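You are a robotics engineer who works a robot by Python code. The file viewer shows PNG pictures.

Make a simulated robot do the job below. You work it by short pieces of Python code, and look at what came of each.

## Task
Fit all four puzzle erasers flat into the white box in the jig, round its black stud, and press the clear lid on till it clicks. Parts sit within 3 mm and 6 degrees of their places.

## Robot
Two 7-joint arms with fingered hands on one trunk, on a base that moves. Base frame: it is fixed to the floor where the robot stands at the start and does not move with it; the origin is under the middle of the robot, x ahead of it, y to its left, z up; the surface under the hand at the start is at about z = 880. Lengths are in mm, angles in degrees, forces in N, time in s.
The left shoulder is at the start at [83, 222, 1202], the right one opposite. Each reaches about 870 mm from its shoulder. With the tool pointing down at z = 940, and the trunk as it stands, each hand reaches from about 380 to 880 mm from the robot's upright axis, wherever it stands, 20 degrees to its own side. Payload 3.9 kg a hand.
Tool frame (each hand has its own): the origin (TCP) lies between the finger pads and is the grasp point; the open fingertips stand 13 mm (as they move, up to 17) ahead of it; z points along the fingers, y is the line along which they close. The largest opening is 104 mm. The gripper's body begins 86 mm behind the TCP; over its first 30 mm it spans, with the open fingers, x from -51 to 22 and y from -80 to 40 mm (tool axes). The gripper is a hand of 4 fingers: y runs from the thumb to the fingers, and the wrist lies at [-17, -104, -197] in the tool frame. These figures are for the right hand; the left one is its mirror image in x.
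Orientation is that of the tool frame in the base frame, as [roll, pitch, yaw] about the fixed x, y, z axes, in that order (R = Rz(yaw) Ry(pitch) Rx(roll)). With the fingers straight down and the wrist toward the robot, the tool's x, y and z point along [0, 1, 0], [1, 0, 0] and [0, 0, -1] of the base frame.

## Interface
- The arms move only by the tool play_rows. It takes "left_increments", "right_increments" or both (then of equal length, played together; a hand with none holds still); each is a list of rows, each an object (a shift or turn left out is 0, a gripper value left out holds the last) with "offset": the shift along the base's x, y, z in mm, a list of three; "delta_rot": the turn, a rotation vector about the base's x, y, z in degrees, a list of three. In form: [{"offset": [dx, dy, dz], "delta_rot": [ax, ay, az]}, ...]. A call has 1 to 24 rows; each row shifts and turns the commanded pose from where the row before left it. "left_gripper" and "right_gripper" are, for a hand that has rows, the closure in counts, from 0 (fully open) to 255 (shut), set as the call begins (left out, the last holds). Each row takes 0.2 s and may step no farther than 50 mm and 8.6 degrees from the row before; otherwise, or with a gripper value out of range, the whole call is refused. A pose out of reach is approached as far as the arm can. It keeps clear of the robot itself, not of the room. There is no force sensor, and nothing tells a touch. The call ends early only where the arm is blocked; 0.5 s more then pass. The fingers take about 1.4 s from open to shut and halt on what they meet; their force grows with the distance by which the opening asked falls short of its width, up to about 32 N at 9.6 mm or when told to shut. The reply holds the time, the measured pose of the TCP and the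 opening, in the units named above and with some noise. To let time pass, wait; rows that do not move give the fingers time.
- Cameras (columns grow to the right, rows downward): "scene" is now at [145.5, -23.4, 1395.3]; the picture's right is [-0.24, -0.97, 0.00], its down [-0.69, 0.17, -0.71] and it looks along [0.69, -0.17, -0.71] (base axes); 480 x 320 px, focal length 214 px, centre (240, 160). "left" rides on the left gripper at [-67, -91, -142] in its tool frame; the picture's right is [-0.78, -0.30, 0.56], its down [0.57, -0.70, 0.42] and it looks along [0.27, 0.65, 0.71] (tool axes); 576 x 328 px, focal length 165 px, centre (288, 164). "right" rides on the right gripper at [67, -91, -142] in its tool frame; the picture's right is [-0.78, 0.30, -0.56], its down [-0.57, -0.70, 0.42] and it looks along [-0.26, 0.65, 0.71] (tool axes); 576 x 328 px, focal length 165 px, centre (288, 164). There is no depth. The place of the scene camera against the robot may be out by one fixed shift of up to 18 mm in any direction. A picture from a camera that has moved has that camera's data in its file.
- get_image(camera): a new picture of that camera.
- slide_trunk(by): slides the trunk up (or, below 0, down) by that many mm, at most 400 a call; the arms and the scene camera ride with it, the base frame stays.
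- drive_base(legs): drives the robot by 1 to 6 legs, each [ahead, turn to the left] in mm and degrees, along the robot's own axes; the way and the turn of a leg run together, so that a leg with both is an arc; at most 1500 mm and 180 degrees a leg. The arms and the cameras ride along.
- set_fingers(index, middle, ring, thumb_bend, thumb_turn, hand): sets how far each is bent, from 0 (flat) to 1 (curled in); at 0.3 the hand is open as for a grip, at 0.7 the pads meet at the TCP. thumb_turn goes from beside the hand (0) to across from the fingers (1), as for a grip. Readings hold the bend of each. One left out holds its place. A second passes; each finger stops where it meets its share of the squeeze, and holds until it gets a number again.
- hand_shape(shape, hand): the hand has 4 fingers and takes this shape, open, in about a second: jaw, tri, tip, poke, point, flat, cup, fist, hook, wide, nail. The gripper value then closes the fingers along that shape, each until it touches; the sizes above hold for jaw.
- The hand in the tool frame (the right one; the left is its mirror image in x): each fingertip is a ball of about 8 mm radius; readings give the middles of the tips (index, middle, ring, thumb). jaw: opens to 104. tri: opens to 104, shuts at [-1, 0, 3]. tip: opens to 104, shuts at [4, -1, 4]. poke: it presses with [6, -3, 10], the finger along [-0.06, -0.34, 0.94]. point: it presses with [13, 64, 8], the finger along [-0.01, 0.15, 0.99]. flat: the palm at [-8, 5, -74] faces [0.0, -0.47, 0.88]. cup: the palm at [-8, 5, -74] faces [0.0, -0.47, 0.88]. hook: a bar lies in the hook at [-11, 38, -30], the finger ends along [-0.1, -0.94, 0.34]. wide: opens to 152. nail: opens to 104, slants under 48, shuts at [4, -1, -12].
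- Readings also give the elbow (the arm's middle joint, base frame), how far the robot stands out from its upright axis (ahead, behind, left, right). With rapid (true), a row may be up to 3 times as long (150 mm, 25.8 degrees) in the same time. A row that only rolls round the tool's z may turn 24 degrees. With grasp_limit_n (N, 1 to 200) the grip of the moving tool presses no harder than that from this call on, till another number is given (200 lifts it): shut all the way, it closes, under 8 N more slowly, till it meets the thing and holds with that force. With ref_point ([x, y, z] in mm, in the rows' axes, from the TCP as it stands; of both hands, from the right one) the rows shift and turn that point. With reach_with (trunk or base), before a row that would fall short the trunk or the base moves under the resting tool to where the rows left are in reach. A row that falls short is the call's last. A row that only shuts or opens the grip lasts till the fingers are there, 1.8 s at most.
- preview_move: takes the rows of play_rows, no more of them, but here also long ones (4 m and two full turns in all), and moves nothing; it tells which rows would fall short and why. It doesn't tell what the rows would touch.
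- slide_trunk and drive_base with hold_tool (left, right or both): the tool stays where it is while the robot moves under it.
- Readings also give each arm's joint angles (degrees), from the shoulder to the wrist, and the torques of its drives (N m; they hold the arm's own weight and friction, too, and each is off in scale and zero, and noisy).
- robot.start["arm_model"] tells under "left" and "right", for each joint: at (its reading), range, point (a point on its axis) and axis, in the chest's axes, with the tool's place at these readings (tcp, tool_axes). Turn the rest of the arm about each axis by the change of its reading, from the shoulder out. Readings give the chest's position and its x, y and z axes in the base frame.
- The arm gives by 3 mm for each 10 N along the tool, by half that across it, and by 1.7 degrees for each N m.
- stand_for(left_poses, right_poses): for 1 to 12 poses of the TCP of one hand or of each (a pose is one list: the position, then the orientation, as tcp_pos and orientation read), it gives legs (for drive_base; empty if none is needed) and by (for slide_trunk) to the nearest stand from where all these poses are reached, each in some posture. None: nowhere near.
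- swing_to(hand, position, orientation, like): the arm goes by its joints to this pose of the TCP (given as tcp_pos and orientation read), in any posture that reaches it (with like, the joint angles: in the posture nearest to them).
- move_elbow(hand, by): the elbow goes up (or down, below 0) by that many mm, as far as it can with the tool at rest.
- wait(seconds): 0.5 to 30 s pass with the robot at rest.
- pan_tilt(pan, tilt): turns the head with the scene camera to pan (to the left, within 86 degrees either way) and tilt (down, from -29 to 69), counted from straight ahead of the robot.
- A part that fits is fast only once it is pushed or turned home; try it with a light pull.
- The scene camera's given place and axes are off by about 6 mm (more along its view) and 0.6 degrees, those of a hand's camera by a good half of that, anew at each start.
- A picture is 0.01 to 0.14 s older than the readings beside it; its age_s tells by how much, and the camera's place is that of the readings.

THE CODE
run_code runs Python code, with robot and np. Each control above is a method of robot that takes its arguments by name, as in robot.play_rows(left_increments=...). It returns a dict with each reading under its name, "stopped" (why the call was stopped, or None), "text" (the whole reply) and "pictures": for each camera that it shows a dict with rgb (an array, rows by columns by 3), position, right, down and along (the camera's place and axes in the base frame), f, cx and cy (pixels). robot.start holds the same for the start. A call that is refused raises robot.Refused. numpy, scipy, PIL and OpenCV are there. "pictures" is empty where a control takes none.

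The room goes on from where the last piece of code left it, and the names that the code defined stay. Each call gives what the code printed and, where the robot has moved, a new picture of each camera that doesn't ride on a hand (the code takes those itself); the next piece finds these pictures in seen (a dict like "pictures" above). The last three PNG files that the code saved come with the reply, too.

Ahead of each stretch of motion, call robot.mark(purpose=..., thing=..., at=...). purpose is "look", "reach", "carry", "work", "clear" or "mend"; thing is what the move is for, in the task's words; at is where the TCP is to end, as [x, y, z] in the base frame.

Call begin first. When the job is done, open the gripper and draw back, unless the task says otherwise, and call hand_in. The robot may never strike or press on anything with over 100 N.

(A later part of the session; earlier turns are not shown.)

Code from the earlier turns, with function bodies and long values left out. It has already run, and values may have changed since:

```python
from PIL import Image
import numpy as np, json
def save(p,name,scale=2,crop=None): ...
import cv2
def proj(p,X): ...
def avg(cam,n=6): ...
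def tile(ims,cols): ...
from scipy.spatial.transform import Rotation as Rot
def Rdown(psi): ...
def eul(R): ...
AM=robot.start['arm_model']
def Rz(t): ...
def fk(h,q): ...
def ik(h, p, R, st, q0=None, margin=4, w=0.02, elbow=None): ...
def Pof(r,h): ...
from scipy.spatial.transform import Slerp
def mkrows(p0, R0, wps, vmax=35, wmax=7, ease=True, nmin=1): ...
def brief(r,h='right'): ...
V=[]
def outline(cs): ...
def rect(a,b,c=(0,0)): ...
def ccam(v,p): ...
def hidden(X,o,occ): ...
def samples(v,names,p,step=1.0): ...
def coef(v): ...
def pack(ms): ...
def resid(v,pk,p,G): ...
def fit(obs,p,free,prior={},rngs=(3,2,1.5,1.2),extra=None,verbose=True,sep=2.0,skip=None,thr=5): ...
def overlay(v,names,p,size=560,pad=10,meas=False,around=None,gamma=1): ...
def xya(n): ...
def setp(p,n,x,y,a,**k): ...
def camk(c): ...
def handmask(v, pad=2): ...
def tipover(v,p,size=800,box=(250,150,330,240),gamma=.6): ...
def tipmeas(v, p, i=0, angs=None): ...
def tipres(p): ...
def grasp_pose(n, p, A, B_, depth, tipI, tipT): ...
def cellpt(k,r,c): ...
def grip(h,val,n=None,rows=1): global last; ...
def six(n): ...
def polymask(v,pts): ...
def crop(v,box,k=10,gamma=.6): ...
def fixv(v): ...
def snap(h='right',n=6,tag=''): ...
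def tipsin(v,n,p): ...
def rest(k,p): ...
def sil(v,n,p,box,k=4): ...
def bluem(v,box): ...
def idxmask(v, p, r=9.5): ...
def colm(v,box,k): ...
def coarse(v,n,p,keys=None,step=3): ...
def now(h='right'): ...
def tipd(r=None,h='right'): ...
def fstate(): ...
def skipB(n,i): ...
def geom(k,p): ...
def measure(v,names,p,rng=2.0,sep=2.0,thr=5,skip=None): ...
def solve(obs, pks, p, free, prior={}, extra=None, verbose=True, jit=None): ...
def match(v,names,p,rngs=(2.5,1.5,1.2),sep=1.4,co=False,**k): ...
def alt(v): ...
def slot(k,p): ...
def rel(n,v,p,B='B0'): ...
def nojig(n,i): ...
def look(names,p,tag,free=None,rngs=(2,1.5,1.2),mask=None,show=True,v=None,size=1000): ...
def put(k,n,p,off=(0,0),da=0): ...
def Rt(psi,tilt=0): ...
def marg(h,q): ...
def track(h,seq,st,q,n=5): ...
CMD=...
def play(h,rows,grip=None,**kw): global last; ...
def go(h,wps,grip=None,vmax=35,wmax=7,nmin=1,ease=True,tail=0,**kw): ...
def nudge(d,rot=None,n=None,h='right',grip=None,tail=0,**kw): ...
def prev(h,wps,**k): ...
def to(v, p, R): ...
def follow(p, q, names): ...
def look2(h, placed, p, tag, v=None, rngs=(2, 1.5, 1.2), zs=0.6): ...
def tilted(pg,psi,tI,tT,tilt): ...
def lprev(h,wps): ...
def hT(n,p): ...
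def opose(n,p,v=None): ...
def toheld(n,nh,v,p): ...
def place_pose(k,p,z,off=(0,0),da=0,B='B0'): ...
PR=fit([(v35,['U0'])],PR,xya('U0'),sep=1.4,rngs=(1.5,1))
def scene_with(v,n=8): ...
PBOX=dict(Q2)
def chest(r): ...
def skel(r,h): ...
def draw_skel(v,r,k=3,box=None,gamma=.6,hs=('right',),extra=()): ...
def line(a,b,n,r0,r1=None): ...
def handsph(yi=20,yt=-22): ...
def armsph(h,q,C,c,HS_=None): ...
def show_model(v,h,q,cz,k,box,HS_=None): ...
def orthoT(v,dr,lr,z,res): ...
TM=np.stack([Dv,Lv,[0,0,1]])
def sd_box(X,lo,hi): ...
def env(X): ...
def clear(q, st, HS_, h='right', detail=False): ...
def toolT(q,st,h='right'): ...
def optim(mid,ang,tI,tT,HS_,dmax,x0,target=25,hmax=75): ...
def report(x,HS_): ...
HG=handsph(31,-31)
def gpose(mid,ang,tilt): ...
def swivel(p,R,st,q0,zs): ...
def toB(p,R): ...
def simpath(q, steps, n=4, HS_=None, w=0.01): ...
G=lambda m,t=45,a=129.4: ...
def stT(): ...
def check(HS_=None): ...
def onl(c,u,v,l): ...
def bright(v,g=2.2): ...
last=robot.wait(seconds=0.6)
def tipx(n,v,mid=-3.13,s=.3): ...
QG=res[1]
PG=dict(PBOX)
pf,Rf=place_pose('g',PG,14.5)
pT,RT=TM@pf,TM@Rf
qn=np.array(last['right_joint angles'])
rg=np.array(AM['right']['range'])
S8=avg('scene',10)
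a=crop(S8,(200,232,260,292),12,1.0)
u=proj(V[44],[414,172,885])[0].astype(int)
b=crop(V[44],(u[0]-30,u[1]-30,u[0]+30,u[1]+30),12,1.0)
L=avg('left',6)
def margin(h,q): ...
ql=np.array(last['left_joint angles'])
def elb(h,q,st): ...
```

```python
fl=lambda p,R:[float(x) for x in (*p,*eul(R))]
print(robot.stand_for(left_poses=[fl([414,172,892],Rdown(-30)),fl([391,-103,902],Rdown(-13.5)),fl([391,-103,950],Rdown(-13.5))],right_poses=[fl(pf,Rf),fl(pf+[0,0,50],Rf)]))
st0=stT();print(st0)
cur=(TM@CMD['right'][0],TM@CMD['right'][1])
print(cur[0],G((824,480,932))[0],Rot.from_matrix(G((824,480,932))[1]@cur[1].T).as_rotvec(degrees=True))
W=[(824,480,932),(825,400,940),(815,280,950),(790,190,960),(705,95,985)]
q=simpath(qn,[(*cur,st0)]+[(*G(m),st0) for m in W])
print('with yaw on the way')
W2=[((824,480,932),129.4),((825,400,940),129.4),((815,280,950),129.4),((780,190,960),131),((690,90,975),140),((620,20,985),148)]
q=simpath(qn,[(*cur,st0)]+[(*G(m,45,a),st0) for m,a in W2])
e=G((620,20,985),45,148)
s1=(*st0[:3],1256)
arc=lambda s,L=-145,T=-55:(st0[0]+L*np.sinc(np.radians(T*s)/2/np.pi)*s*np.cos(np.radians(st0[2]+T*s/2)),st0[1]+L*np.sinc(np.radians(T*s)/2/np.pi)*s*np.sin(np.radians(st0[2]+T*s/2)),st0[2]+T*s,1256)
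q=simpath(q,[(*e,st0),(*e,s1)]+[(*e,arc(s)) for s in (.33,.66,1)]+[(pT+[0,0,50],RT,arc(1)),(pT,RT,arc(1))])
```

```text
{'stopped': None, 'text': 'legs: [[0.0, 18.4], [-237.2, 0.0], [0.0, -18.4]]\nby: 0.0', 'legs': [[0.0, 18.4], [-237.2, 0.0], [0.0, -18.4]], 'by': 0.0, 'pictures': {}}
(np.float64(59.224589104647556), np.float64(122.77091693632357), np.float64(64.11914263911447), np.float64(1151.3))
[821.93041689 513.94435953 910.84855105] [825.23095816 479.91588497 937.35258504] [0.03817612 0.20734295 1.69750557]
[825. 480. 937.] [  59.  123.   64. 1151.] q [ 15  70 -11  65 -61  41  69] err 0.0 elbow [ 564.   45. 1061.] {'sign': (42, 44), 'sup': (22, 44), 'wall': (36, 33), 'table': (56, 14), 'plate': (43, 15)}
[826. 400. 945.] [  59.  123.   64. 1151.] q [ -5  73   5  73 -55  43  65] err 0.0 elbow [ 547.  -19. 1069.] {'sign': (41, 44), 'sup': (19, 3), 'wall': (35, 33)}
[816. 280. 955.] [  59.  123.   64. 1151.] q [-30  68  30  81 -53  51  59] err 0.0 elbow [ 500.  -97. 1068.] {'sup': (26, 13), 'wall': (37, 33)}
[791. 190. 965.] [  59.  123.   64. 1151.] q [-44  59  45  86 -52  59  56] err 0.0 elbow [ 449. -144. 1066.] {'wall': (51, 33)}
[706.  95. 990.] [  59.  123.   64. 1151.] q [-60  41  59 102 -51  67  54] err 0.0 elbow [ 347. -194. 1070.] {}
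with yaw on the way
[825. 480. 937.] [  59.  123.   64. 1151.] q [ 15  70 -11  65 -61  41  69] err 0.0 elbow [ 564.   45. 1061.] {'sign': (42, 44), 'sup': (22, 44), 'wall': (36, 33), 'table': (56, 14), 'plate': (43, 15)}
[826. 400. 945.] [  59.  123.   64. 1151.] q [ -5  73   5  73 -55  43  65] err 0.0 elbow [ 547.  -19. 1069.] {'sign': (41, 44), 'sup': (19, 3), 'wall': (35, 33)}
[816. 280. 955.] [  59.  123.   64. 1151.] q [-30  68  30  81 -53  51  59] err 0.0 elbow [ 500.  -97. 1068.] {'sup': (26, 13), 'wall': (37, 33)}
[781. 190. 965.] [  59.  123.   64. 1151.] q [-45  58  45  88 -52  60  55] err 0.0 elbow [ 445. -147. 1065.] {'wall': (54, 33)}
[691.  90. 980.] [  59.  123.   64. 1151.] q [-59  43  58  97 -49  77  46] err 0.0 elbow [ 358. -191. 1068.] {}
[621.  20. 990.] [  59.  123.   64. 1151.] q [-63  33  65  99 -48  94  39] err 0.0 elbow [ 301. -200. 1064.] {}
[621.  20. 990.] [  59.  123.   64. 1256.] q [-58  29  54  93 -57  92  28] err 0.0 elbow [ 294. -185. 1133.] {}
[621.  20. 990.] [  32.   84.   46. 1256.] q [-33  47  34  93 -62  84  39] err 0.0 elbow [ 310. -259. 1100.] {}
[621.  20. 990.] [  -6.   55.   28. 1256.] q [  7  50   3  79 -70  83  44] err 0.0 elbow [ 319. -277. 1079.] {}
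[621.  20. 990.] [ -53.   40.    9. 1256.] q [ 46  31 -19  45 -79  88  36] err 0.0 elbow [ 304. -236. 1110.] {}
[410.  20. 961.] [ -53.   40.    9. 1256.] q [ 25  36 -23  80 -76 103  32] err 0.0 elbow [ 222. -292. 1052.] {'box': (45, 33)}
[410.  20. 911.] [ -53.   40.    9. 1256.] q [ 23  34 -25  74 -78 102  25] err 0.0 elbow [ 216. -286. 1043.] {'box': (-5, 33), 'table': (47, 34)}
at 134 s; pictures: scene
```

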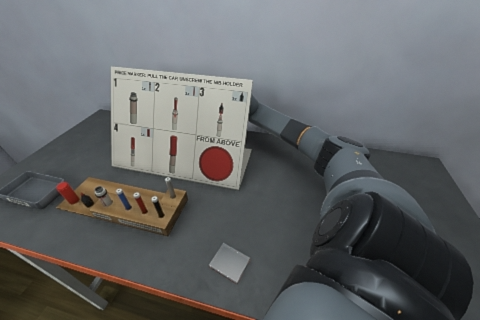

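```python
W2=[((824,480,932),128.5),((825,400,940),129.4),((815,280,950),129.4),((775,195,960),131),((690,130,972),138),((590,90,980),150)]
q=simpath(qn,[(*cur,st0)]+[(*G(m,45,a),st0) for m,a in W2])
e=G(W2[-1][0],45,W2[-1][1])
Z=1310
s1=(*st0[:3],Z)
arc=lambda s,L=-140,T=-54:(st0[0]+L*np.sinc(np.radians(T*s)/2/np.pi)*s*np.cos(np.radians(st0[2]+T*s/2)),st0[1]+L*np.sinc(np.radians(T*s)/2/np.pi)*s*np.sin(np.radians(st0[2]+T*s/2)),st0[2]+T*s,Z)
q=simpath(q,[(*e,st0),(*e,s1)]+[(*e,arc(s)) for s in (.33,.66,1)]+[(pT+[0,0,50],RT,arc(1)),(pT,RT,arc(1))])
lprev('right',[toB(*G(m,45,a)) for m,a in W2])
print(len(mkrows(*CMD['right'],[toB(*G(m,45,a)) for m,a in W2],vmax=28,wmax=5)))
```

```text
[825. 480. 937.] [  59.  123.   64. 1151.] q [ 15  70 -11  65 -61  40  71] err 0.0 elbow [ 564.   43. 1062.] {'sign': (39, 44), 'sup': (21, 44), 'wall': (36, 33), 'table': (56, 14), 'plate': (43, 15)}
[826. 400. 945.] [  59.  123.   64. 1151.] q [ -5  73   5  73 -55  43  65] err 0.0 elbow [ 547.  -19. 1069.] {'sign': (39, 44), 'sup': (19, 3), 'wall': (35, 33)}
[816. 280. 955.] [  59.  123.   64. 1151.] q [-30  68  30  81 -53  51  59] err 0.0 elbow [ 500.  -97. 1068.] {'sup': (26, 13), 'wall': (37, 33)}
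[776. 195. 965.] [  59.  123.   64. 1151.] q [-45  58  45  89 -52  59  56] err 0.0 elbow [ 443. -148. 1065.] {'wall': (55, 33)}
[691. 130. 977.] [  59.  123.   64. 1151.] q [-57  44  55 102 -51  70  50] err 0.0 elbow [ 366. -187. 1065.] {}
[591.  90. 985.] [  59.  123.   64. 1151.] q [-63  31  60 112 -50  86  44] err 0.0 elbow [ 294. -198. 1059.] {}
[591.  90. 985.] [  59.  123.   64. 1310.] q [-55  25  43 100 -62  82  26] err 0.0 elbow [ 283. -173. 1165.] {}
[591.  90. 985.] [  33.   85.   46. 1310.] q [-29  41  24  97 -70  77  38] err 0.0 elbow [ 303. -233. 1120.] {}
[591.  90. 985.] [  -4.   57.   28. 1310.] q [  7  40   0  81 -79  79  43] err 0.0 elbow [ 308. -239. 1095.] {}
[591.  90. 985.] [ -48.   41.   10. 1310.] q [ 40  23 -18  49 -86  82  35] err 0.0 elbow [ 291. -203. 1128.] {}
[410.  20. 961.] [ -48.   41.   10. 1310.] q [ 20  33 -21  75 -81 103  25] err 0.0 elbow [ 213. -280. 1089.] {'box': (45, 33)}
[410.  20. 911.] [ -48.   41.   10. 1310.] q [ 20  31 -24  68 -84 101  18] err 0.0 elbow [ 212. -271. 1083.] {'box': (-5, 33), 'table': (47, 34)}
every row is in reach

22
at 134 s; pictures: scene
```

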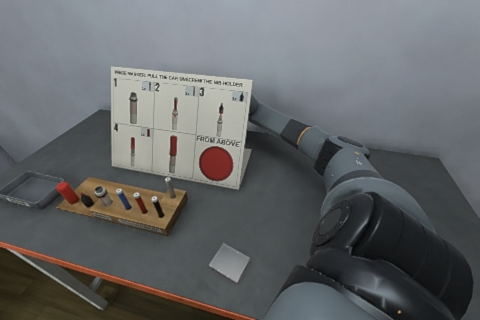

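```python
robot.mark(purpose='carry',thing='green puzzle eraser',at=[float(x) for x in np.round(pf)])
go('right',[toB(*G(m,45,a)) for m,a in W2],vmax=28,wmax=5)
check()
v=snap(tag='g out');idxmask(v,PR,8)
save(v,'o2.png',2)
q=fit([(v,['gh'])],QG,six('gh'),{'gh.rx':(0,4),'gh.ry':(0,4)},rngs=(2,1.5,1.2),extra=tipx('gh',v),thr=4)
print(tipsin(v,'gh',q).ravel())
Image.fromarray(overlay(v,['gh'],q,800,pad=20,gamma=.7,meas=True)).save('o1.png')
```

```text
t 138.5 stopped None tcp [595.4, -54.2, 987.6] ori [169.2, 44.1, -149.2] psi 128.36 open 30.4 tips [8.2, 21.9, 4.1] [0.4, -25.3, 2.9] bend [0.59, 1.0, 1.0, 0.58, 1.0]
   q [-53.7, 27.5, 64.6, 111.5, -56.9, 93.0, 49.4] tq [-4.91, 8.73, 7.37, 3.33, 1.41, -0.07, -0.03] elbow [251.3, -241.8, 1014.8] chest [86.6, 105.1, 1150.9] base [88.1, 104.4, 50.4]
   cmd [595.67 -53.27 985.35] [ 169.35   43.99 -148.95]
model tcp [591.  89. 987.] read [591.1  89.4 987.6] elbow [ 299. -177. 1014.] st [  59.  123.   64. 1151.] {}
view 57 g out [ 540.7 -223.9 1028.8] [595.4 -54.2 987.6]
   settled tcp [596.43 -55.97 987.07] [ 169.25   44.03 -149.34]
gh.x=-4.88(0.34) gh.y=5.40(0.92) gh.z=-14.99(0.30) gh.a=-170.54(1.12) gh.rx=0.09(0.70) gh.ry=-0.13(0.61)
rms [(78, 0.22)]
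[-26.96   6.99   9.17  20.78   3.78   9.42]
at 139 s; pictures: scene, o2.png, o1.png
```

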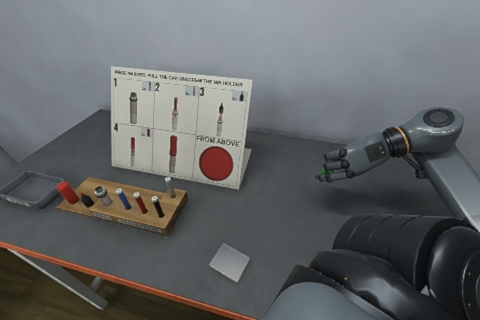

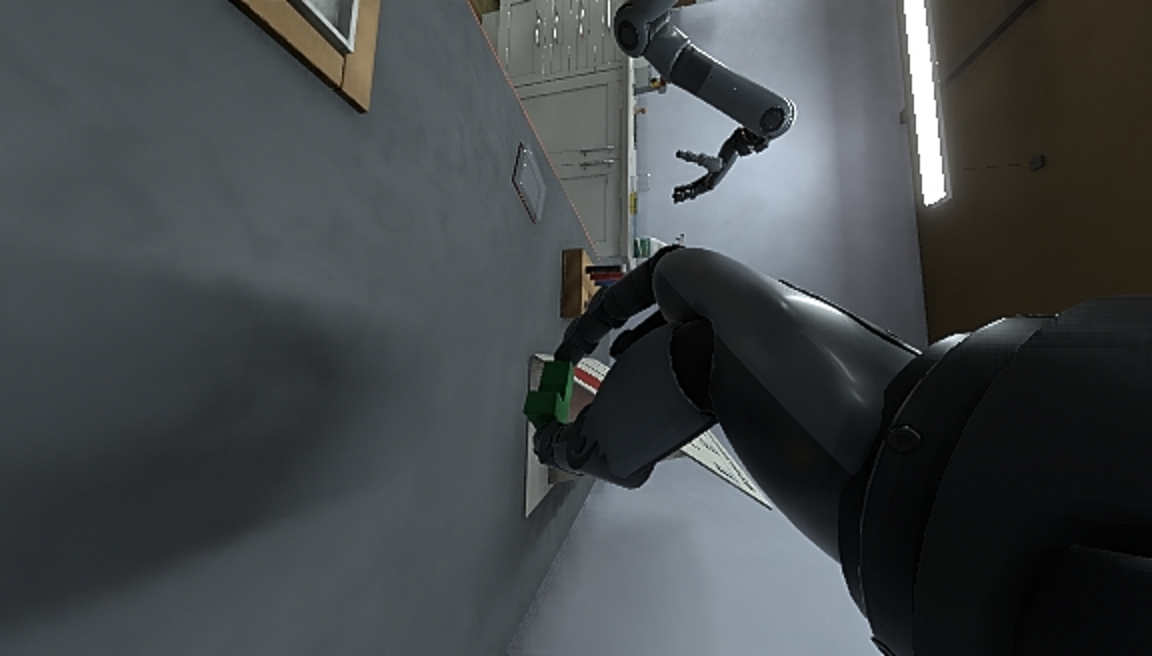

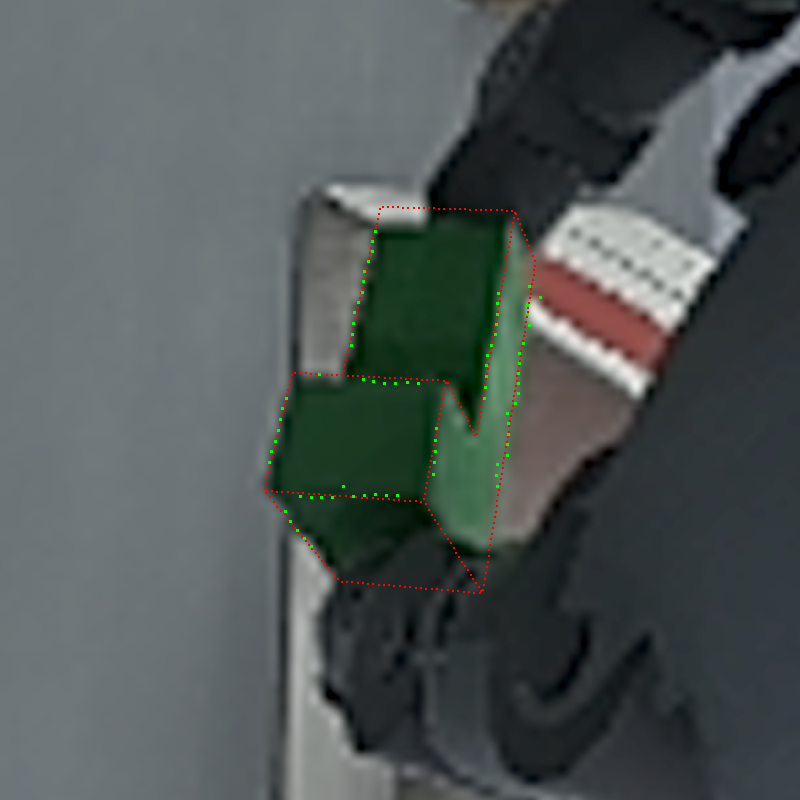

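```python
last=robot.slide_trunk(by=160,hold_tool='right');brief(last,'right');print(last['stopped'],last['left_tcp_pos'],last['left_elbow']);check()
if not last['stopped'] and np.linalg.norm(Pof(last,'right')-CMD['right'][0])<8:
    last=robot.drive_base(legs=[[-140,-54]],hold_tool='right');brief(last,'right');print(last['text']);check()
```

```text
t 141.3 stopped None tcp [598.0, -54.7, 984.1] ori [169.1, 44.1, -148.9] psi 128.73 open 31.4 tips [8.2, 21.9, 4.1] [0.1, -25.7, 3.2] bend [0.59, 1.0, 1.0, 0.58, 1.0]
   q [-48.0, 18.9, 49.6, 99.4, -70.6, 90.2, 29.9] tq [-5.96, 8.7, 7.06, 5.33, 1.45, 0.19, 0.03] elbow [234.1, -208.5, 1130.3] chest [86.0, 104.5, 1309.9] base [88.1, 104.4, 50.4]
None [265.4, 697.7, 1247.4] [-8.2, 559.6, 1165.2]
model tcp [591.  89. 986.] read [593.8  89.5 984.1] elbow [ 275. -146. 1128.] st [  59.  122.   64. 1310.] {}
t 149.9 stopped None tcp [598.3, -57.2, 987.4] ori [168.9, 43.8, -149.6] psi 128.13 open 31.4 tips [8.2, 21.9, 4.1] [0.1, -25.7, 3.2] bend [0.59, 1.0, 1.0, 0.58, 1.0]
   q [39.9, 20.1, -11.7, 47.9, -91.6, 85.3, 34.8] tq [15.89, 5.16, 4.21, 7.41, 1.42, 0.15, 0.02] elbow [234.1, -254.1, 1125.5] chest [-33.0, 54.5, 1311.6] base [-34.8, 51.3, -4.4]
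t: 149.9
left_tcp_pos: [552.9, 251.0, 1248.5]
left_orientation: [-179.8, 0.0, 85.8]
left_opening: 104.0
left_shape: jaw
left_bend: [0.3, 0.3, 0.3, 0.3, 0.98]
left_fingertips: [[-11.6, 58.8, 3.0], [11.2, 59.9, 3.8], [35.5, 60.7, 0.1], [-0.3, -59.7, 1.1]]
left_joint angles: [41.0, 35.4, -5.4, 119.1, 35.6, -114.4, 32.2]
left_joint torques: [13.63, 5.36, 5.24, 4.17, -0.52, 0.59, 0.26]
left_elbow: [278.4, 393.4, 1163.0]
right_tcp_pos: [598.3, -57.2, 987.4]
right_orientation: [168.9, 43.8, -149.6]
right_opening: 31.4
right_shape: tip
right_bend: [0.59, 1.0, 1.0, 0.58, 1.0]
right_fingertips: [[8.2, 21.9, 4.1], [-10.6, -1.9, -58.0], [-29.5, -3.9, -65.0], [0.1, -25.7, 3.2]]
right_joint angles: [39.9, 20.1, -11.7, 47.9, -91.6, 85.3, 34.8]
right_joint torques: [15.89, 5.16, 4.21, 7.41, 1.42, 0.15, 0.02]
right_elbow: [234.1, -254.1, 1125.5]
trunk travel left (down, up): [-765.0, 175.0]
robot x, y, heading: [-34.8, 51.3, -4.4]
stands out: [670.0, 243.0, 436.0, 358.0]
chest position: [-33.0, 54.5, 1311.6]
chest axes: [[0.9973, -0.0734, -0.0002], [0.0734, 0.9973, 0.0001], [0.0001, -0.0001, 1.0]]
head pan, tilt: [-49.9, 41.9]
model tcp [595.  88. 987.] read [594.7  87.2 987.4] elbow [ 290. -192. 1125.] st [ -45.   45.   10. 1312.] {}
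at 150 s; pictures: scene
```

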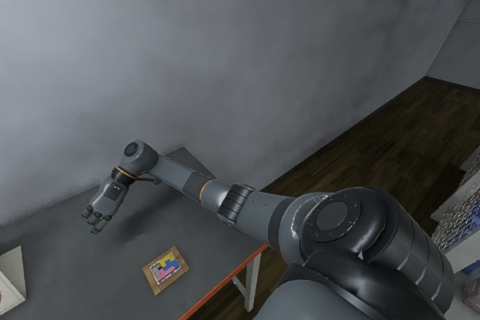

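```python
robot.mark(purpose='look',thing='white box',at=[598,-57,987])
last=robot.pan_tilt(pan=-10,tilt=62)
v=snap(tag='g after drive')
def thumbmask(v,p,r=10):
    m=handmask(v);c=ccam(v,p);q=proj(c,v['tcp']+v['tips'][[0,3]]@v['R'].T);cv2.circle(m,tuple(int(x) for x in q[1]),int(r),1,-1);v['mask']=m
out=[]
for k in (56,57,58):
    w=V[k];thumbmask(w,PR);wb=bright(w,2.2 if k==56 else 1.6)
    q=fit([(wb,['gh'])],QG,six('gh'),{'gh.rx':(0,4),'gh.ry':(0,4)},rngs=(2.5,2,1.5,1.2),extra=tipx('gh',w,s=1.0),thr=4)
    print(tipsin(w,'gh',q).ravel());out.append(overlay(wb,['gh'],q,600,pad=10,gamma=.8,meas=True))
Image.fromarray(tile(out,3)).save('o1.png')
QG2=q
S9=scene_with(v,10);save(S9,'o2.png',3)
```

```text
view 58 g after drive [ 543.9 -227.  1027.4] [598.4 -57.1 987.2]
   settled tcp [599.67 -58.96 986.16] [ 168.68   43.88 -149.83]
gh.x=-5.47(0.62) gh.y=4.73(0.85) gh.z=-14.36(0.29) gh.a=-172.15(0.45) gh.rx=-0.04(0.55) gh.ry=1.83(0.41)
rms [(88, 0.21)]
[-27.52   5.62   9.5   19.6    4.5    7.74]
gh.x=-5.05(0.60) gh.y=4.17(0.80) gh.z=-15.37(0.30) gh.a=-172.70(0.54) gh.rx=-0.15(0.59) gh.ry=0.64(0.45)
rms [(86, 0.26)]
[-27.39   4.8    9.92  20.44   3.39   9.51]
gh.x=-4.32(0.66) gh.y=2.79(0.90) gh.z=-15.36(0.32) gh.a=-172.21(0.50) gh.rx=-1.62(0.65) gh.ry=1.56(0.46)
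rms [(85, 0.28)]
[-26.62   3.8   10.34  21.63   2.33   8.97]
at 151 s; pictures: scene, o1.png, o2.png
```

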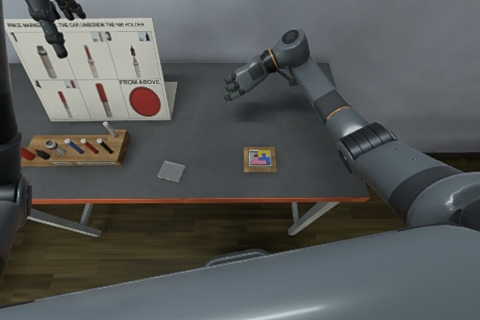

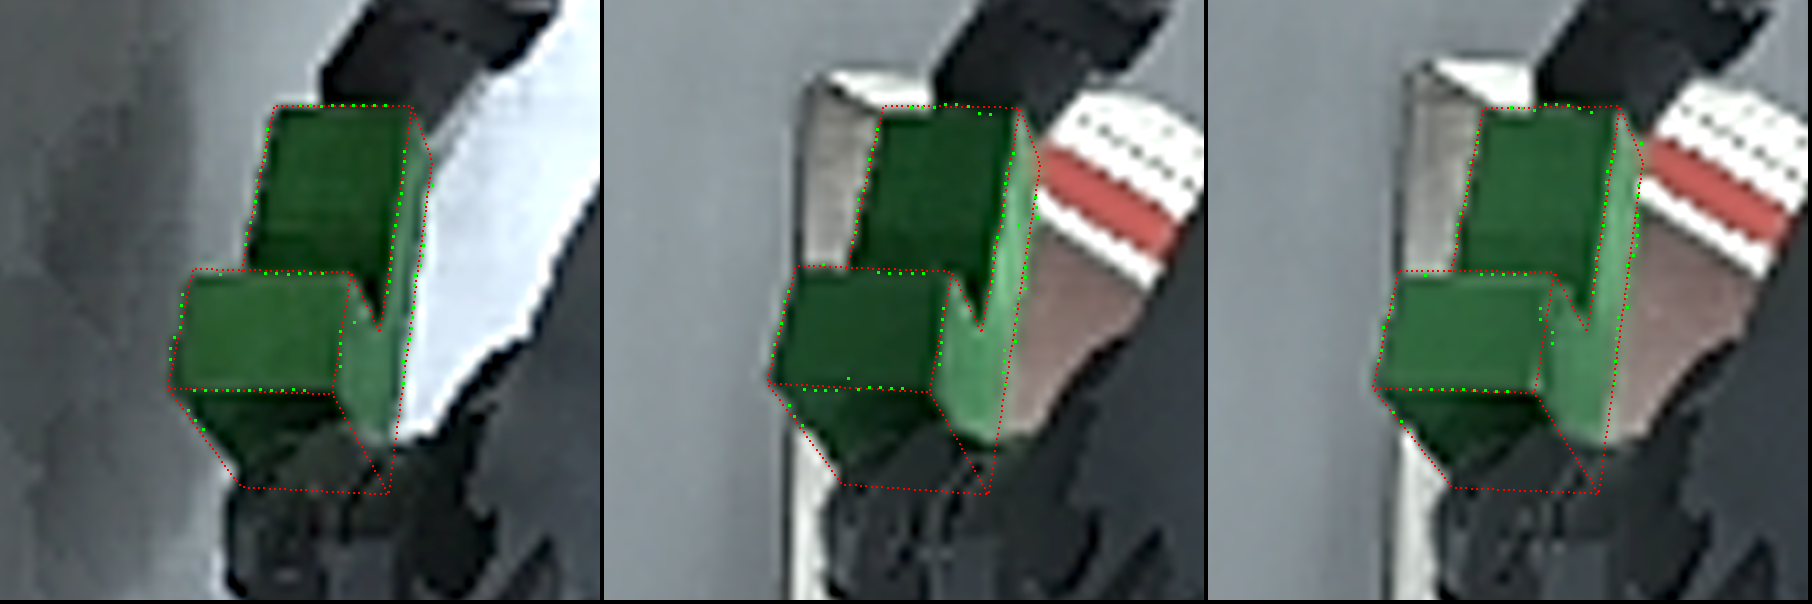

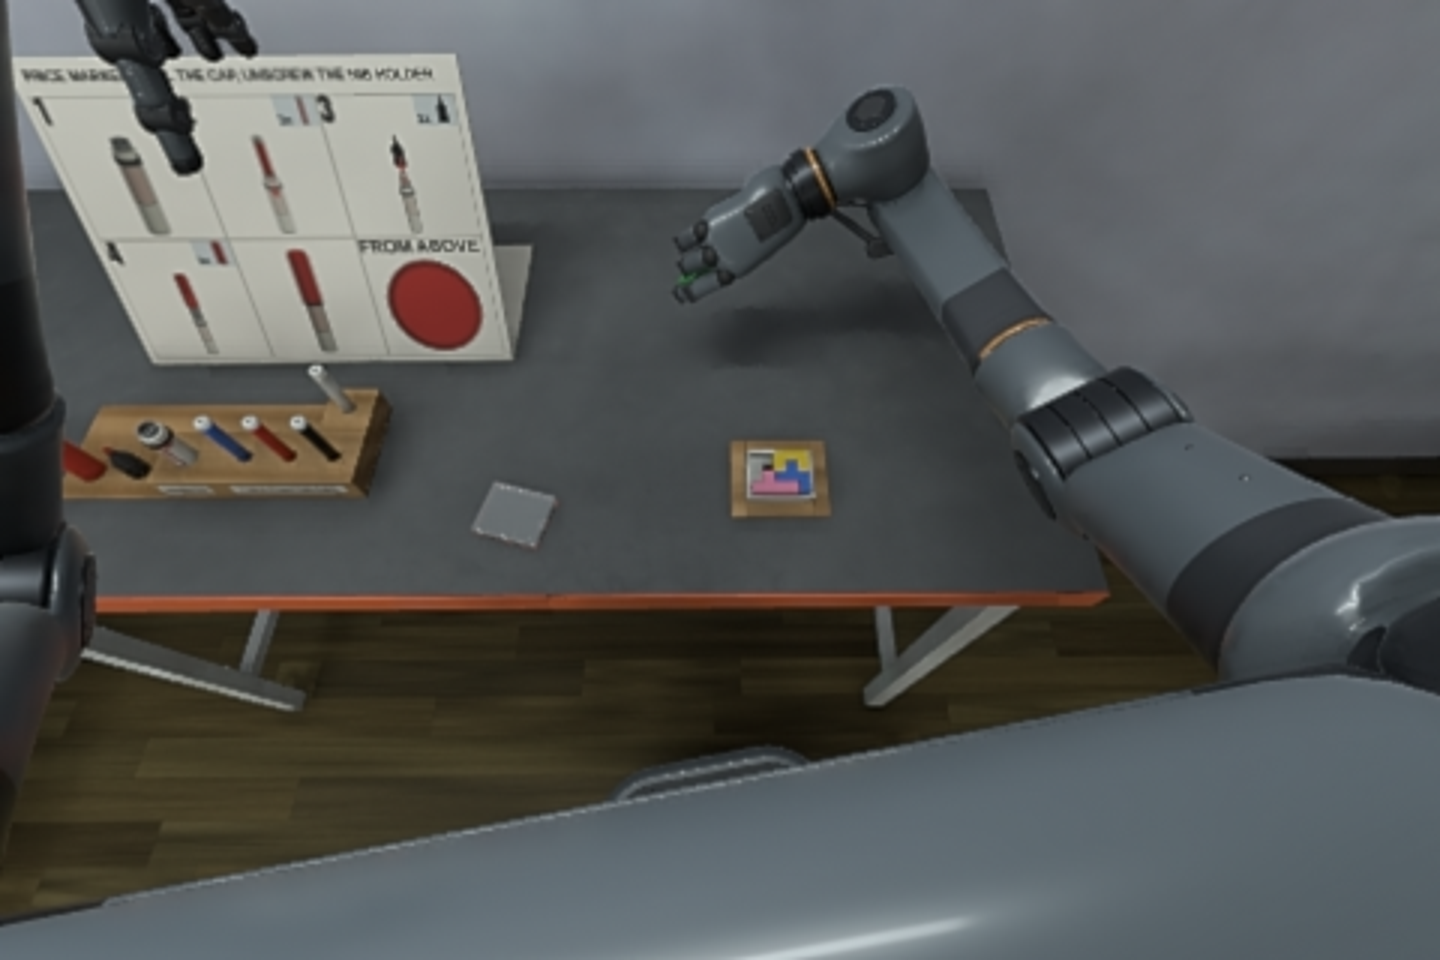

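```python
v=V[58]
CMD['right']=[(v['tcp']+Pof(last,'right'))/2,v['R'].copy()]
PG=dict(PBOX);PG.update({k:x for k,x in QG2.items() if k.startswith('gh')})
setp(PG,'gh',-4.7,3.5,-172.4,z=-15.35,rx=-0.9,ry=1.2)
ph,Rh=place_pose('g',PG,48,off=(0,1.5));print(ph,eul(Rh))
robot.mark(purpose='carry',thing='green puzzle eraser',at=[403,-79,911])
wps=[(0.45*CMD['right'][0]+0.55*ph+[0,0,12],Slerp([0,1],Rot.from_matrix([CMD['right'][1],Rh]))(0.6).as_matrix()),(ph,Rh)]
lprev('right',wps+[(ph-[0,0,35],Rh)])
go('right',wps,vmax=28,wmax=5,tail=1)
check()
v=snap(tag='g hover');thumbmask(v,PR)
save(v,'o2.png',2)
Image.fromarray(overlay(v,['B0','Fb','Yb','Ub','gh'],PG,1000,pad=-8,gamma=.7)).save('o1.png')
```

```text
[402.9450681  -76.68762552 944.53332897] [np.float64(168.00408923553178), np.float64(43.31967389636968), np.float64(-119.67681672059727)]
every row is in reach

t 154.1 stopped None tcp [402.2, -75.3, 944.4] ori [168.0, 43.3, -119.7] psi 158.59 open 31.4 tips [8.2, 21.9, 4.1] [0.1, -25.7, 3.2] bend [0.59, 1.0, 1.0, 0.58, 1.0]
   q [20.7, 32.9, -23.7, 74.3, -82.6, 101.8, 24.2] tq [11.41, 4.65, 5.19, 5.54, 1.36, 0.41, -0.07] elbow [142.3, -323.1, 1091.3] chest [-32.8, 54.4, 1312.0] base [-34.8, 51.3, -4.4]
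   cmd [402.95 -76.69 944.53] [ 168.     43.32 -119.68]
model tcp [408.  23. 944.] read [408.6  22.8 944.4] elbow [ 215. -278. 1091.] st [ -45.   45.   10. 1312.] {'box': (28, 33)}
view 59 g hover [ 440.6 -247.8  987.6] [402.2 -75.3 944.4]
   settled tcp [403.33 -74.73 946.31] [ 168.06   43.46 -119.88]
at 154 s; pictures: scene, o2.png, o1.png
```

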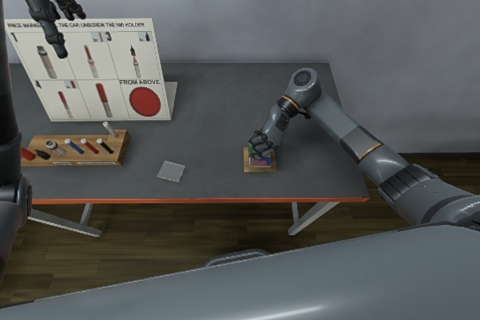

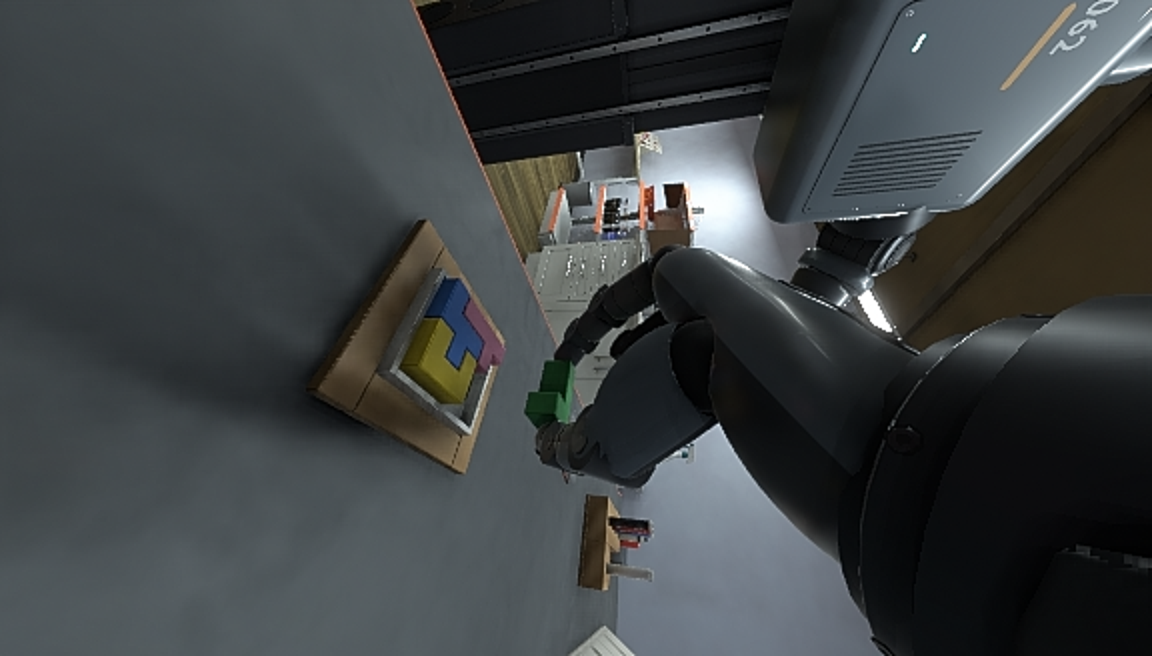

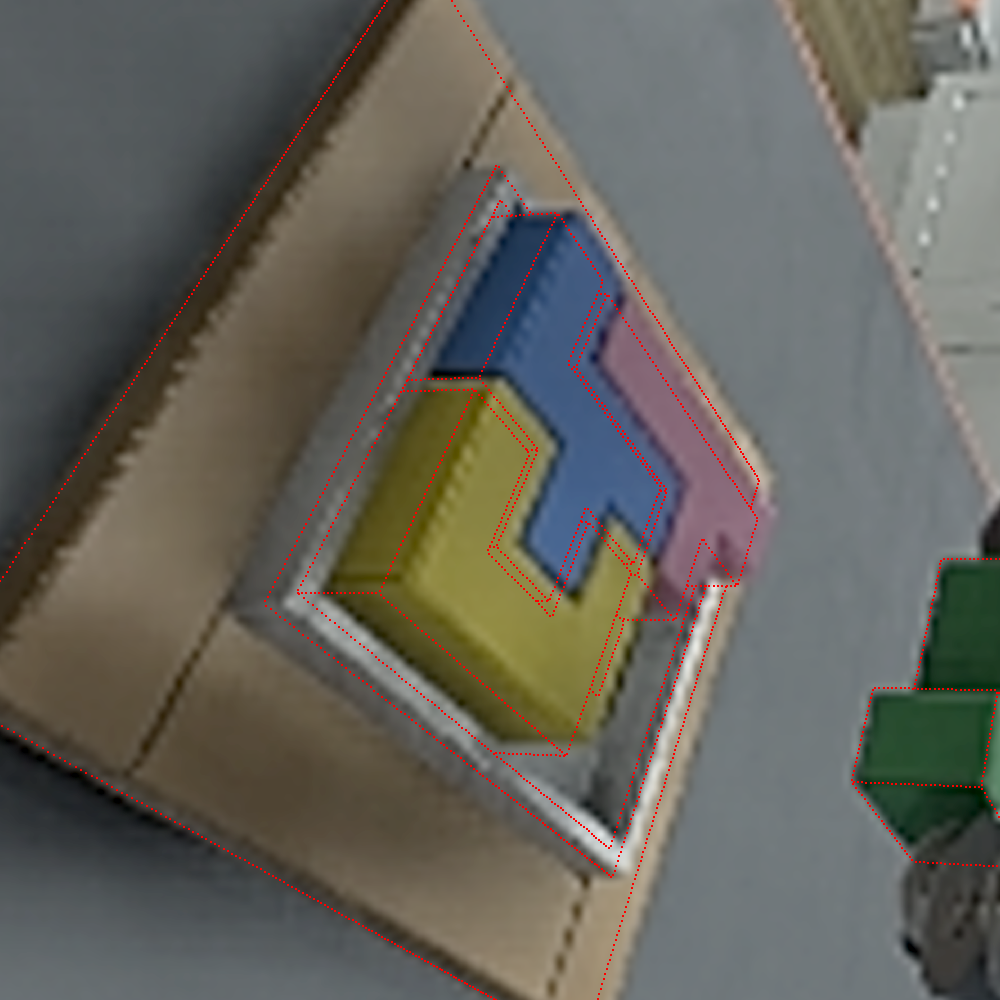

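```python
PL=['Fb','Yb','Ub']
def relpose(n,p):
    Rb,tb=opose('B0',p);R,t=opose(n,p);d=Rb.T@(t-tb);return np.array([*d,p[n+'.a']-p['B0.a']])
REL={n:relpose(n,PBOX) for n in PL};print({n:(REL[n][:3]-slot(n[0],PBOX)).round(2) for n in PL})
def tie(s=(.25,.25,.5,.4)):
    def ex(q):
        r=[(relpose(n,q)-REL[n])/s for n in PL]
        z=[relpose(n,q)[2] for n in PL]
        return np.concatenate(r+[[(z[0]-z[1])/.05,(z[1]-z[2])/.05]])
    return ex
def fitbox(v,q,held='gh',zs=2.,rngs=(2.5,2,1.5,1.2),g=1.5,z0=None,sep=1.4,tiltfree=False):
    vb=bright(v,g);names=['B0']+PL+([held] if held else [])
    keys=['B0.z']+xya('B0')+sum([xya(n)+[n+'.z'] for n in PL],[])
    q=fit([(vb,names)],q,keys,{'B0.z':(q['B0.z'] if z0 is None else z0,zs)},rngs=rngs,sep=sep,extra=tie(),skip=lambda n,i:nojig(n,i) or n==held)
    print({n:(relpose(n,q)-[*slot(n[0],q),0]).round(2).tolist() for n in PL})
    return q
v=V[59]
q=dict(PG);q2=dict(q);q2['B0.x']-=0.5;q2['B0.y']+=2.0;q2['B0.z']+=0.8;q=follow(q,q2,PL)
q=fitbox(v,q)
vb=bright(v,1.6)
q=fit([(vb,['gh'])],q,six('gh'),{'gh.rx':(0,4),'gh.ry':(0,4)},rngs=(2,1.5,1.2),extra=tipx('gh',v,s=1.0),thr=4);print(tipsin(v,'gh',q).ravel())
rel('gh',v,q);Q59=q
Image.fromarray(overlay(v,['B0']+PL+['gh'],q,1100,pad=-3,gamma=.7,meas=True)).save('o1.png')
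S10=scene_with(v,12)
Image.fromarray(tile([crop(S9,(240,135,280,178),16,.8),crop(S10,(240,135,280,178),16,.8)],2)).save('o2.png')
```

```text
{'Fb': array([-0.2 ,  0.51,  2.  ]), 'Yb': array([0.43, 0.84, 2.  ]), 'Ub': array([-0.16,  0.81,  2.  ])}
B0.z=4.16(0.17) B0.x=390.95(0.06) B0.y=-103.35(0.21) B0.a=-13.63(0.11) Fb.x=381.27(0.18) Fb.y=-116.15(0.23) Fb.a=-13.60(0.37) Fb.z=6.64(0.17) Yb.x=377.28(0.15) Yb.y=-91.54(0.31) Yb.a=-13.31(0.33) Yb.z=6.66(0.16) Ub.x=400.41(0.09) Ub.y=-117.81(0.22) Ub.a=-13.08(0.26) Ub.z=6.68(0.17)
rms [(342, 0.29)]
{'Fb': [-0.12, 0.32, 2.48, 0.02], 'Yb': [0.22, 0.74, 2.49, 0.31], 'Ub': [-1.18, 0.71, 2.52, 0.54]}
gh.x=-5.31(0.55) gh.y=4.35(0.75) gh.z=-14.73(0.28) gh.a=-173.05(0.49) gh.rx=-0.78(0.58) gh.ry=1.58(0.43)
rms [(86, 0.29)]
[-27.5    4.93   9.73  20.76   4.18   8.42]
gh off slot (far,left,up) [ 0.24  3.61 47.7 ] rot [-0.04 -0.44 -0.91]
at 154 s; pictures: o1.png, o2.png
```

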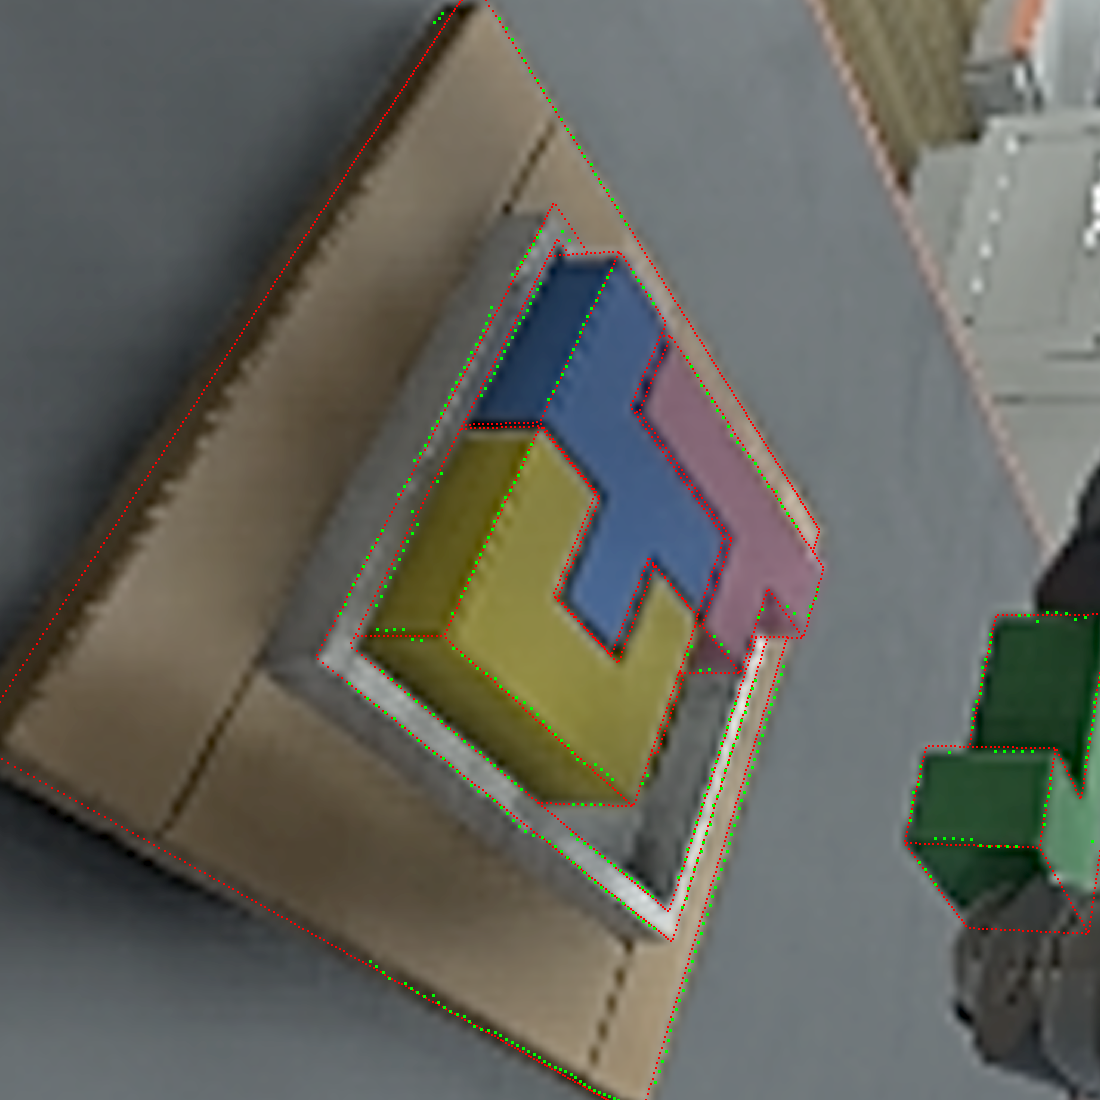

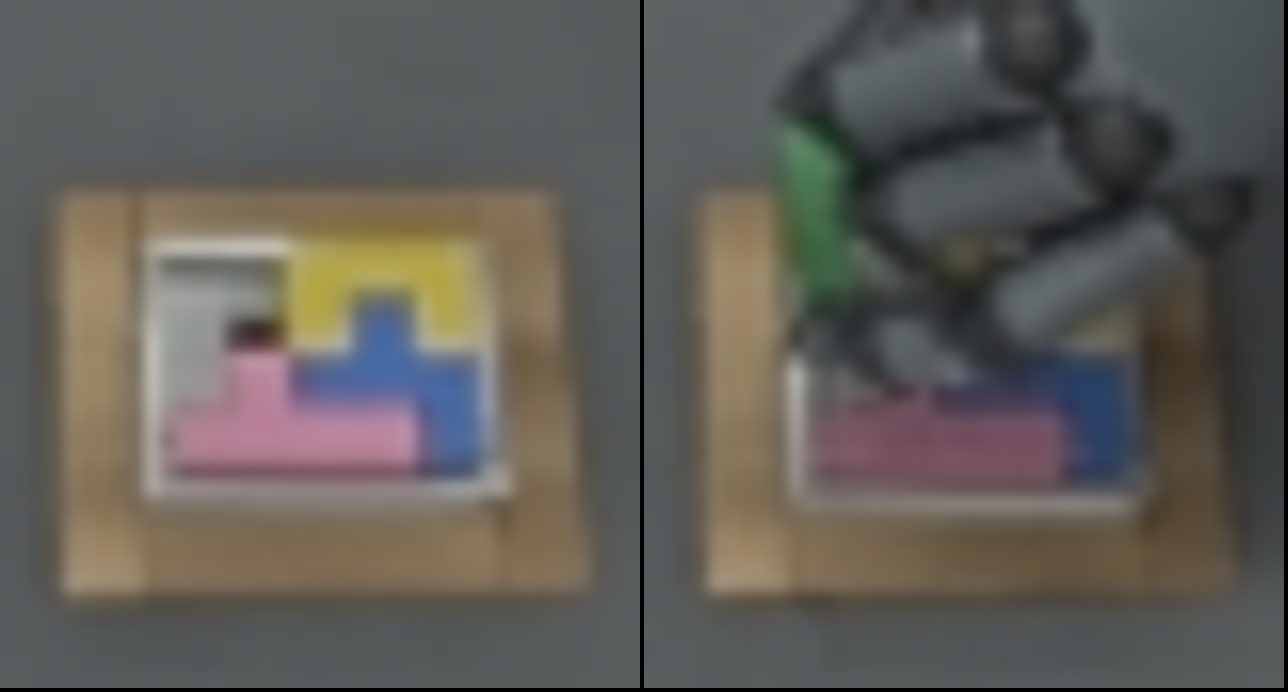

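```python
nudge([-0.2,-2.5,-25.5],rot=[0,3.0,0.5],n=4,tail=2)
v=snap(tag='g low');thumbmask(v,PR)
q=fitbox(v,Q59,zs=1.5)
vb=bright(v,1.6)
q=fit([(vb,['B0']+PL+['gh'])],q,six('gh'),{'gh.rx':(0,4),'gh.ry':(0,4)},rngs=(2,1.5,1.2),extra=tipx('gh',v,s=1.0),thr=4,skip=lambda n,i:n!='gh');print(tipsin(v,'gh',q).ravel())
rel('gh',v,q);Q60=q
Image.fromarray(overlay(v,['B0']+PL+['gh'],q,1100,pad=-3,gamma=.7,meas=True)).save('o1.png')
S11=scene_with(v,12)
Image.fromarray(crop(S11,(240,135,280,178),20,.8)).save('o2.png')
```

```text
t 155.4 stopped None tcp [401.7, -77.2, 919.9] ori [164.3, 42.5, -121.7] psi 159.05 open 31.5 tips [8.2, 21.9, 4.1] [1.4, -24.8, 2.3] bend [0.59, 1.0, 1.0, 0.58, 1.0]
   q [22.2, 31.4, -25.6, 67.4, -82.5, 102.9, 20.8] tq [11.79, 5.09, 5.12, 5.66, 1.3, 0.44, -0.02] elbow [151.4, -311.9, 1091.3] chest [-33.0, 54.5, 1312.0] base [-34.8, 51.3, -4.4]
   cmd [402.17 -79.07 919.03] [ 164.09   42.43 -121.84]
view 60 g low [ 443.3 -250.9  957.4] [401.7 -77.2 919.9]
   settled tcp [401.74 -77.97 919.78] [ 164.25   42.43 -121.73]
B0.z=3.30(0.21) B0.x=390.26(0.12) B0.y=-105.83(0.33) B0.a=-13.54(0.13) Fb.x=380.66(0.24) Fb.y=-118.63(0.34) Fb.a=-13.46(0.40) Fb.z=5.62(0.17) Yb.x=376.68(0.21) Yb.y=-94.08(0.42) Yb.a=-13.31(0.36) Yb.z=5.65(0.16) Ub.x=399.72(0.13) Ub.y=-120.35(0.32) Ub.a=-13.14(0.31) Ub.z=5.68(0.17)
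rms [(304, 0.38)]
{'Fb': [-0.07, 0.34, 2.32, 0.08], 'Yb': [0.33, 0.72, 2.34, 0.22], 'Ub': [-1.19, 0.62, 2.38, 0.4]}
gh.x=-4.71(0.63) gh.y=4.34(0.82) gh.z=-15.42(0.35) gh.a=-174.20(0.51) gh.rx=-0.44(0.76) gh.ry=0.09(0.62)
rms [(70, 0.33)]
[-27.25   4.27   9.69  19.96   3.05   9.52]
gh off slot (far,left,up) [-1.77  2.74 21.2 ] rot [-0.41  4.05 -1.41]
at 155 s; pictures: scene, o1.png, o2.png
```

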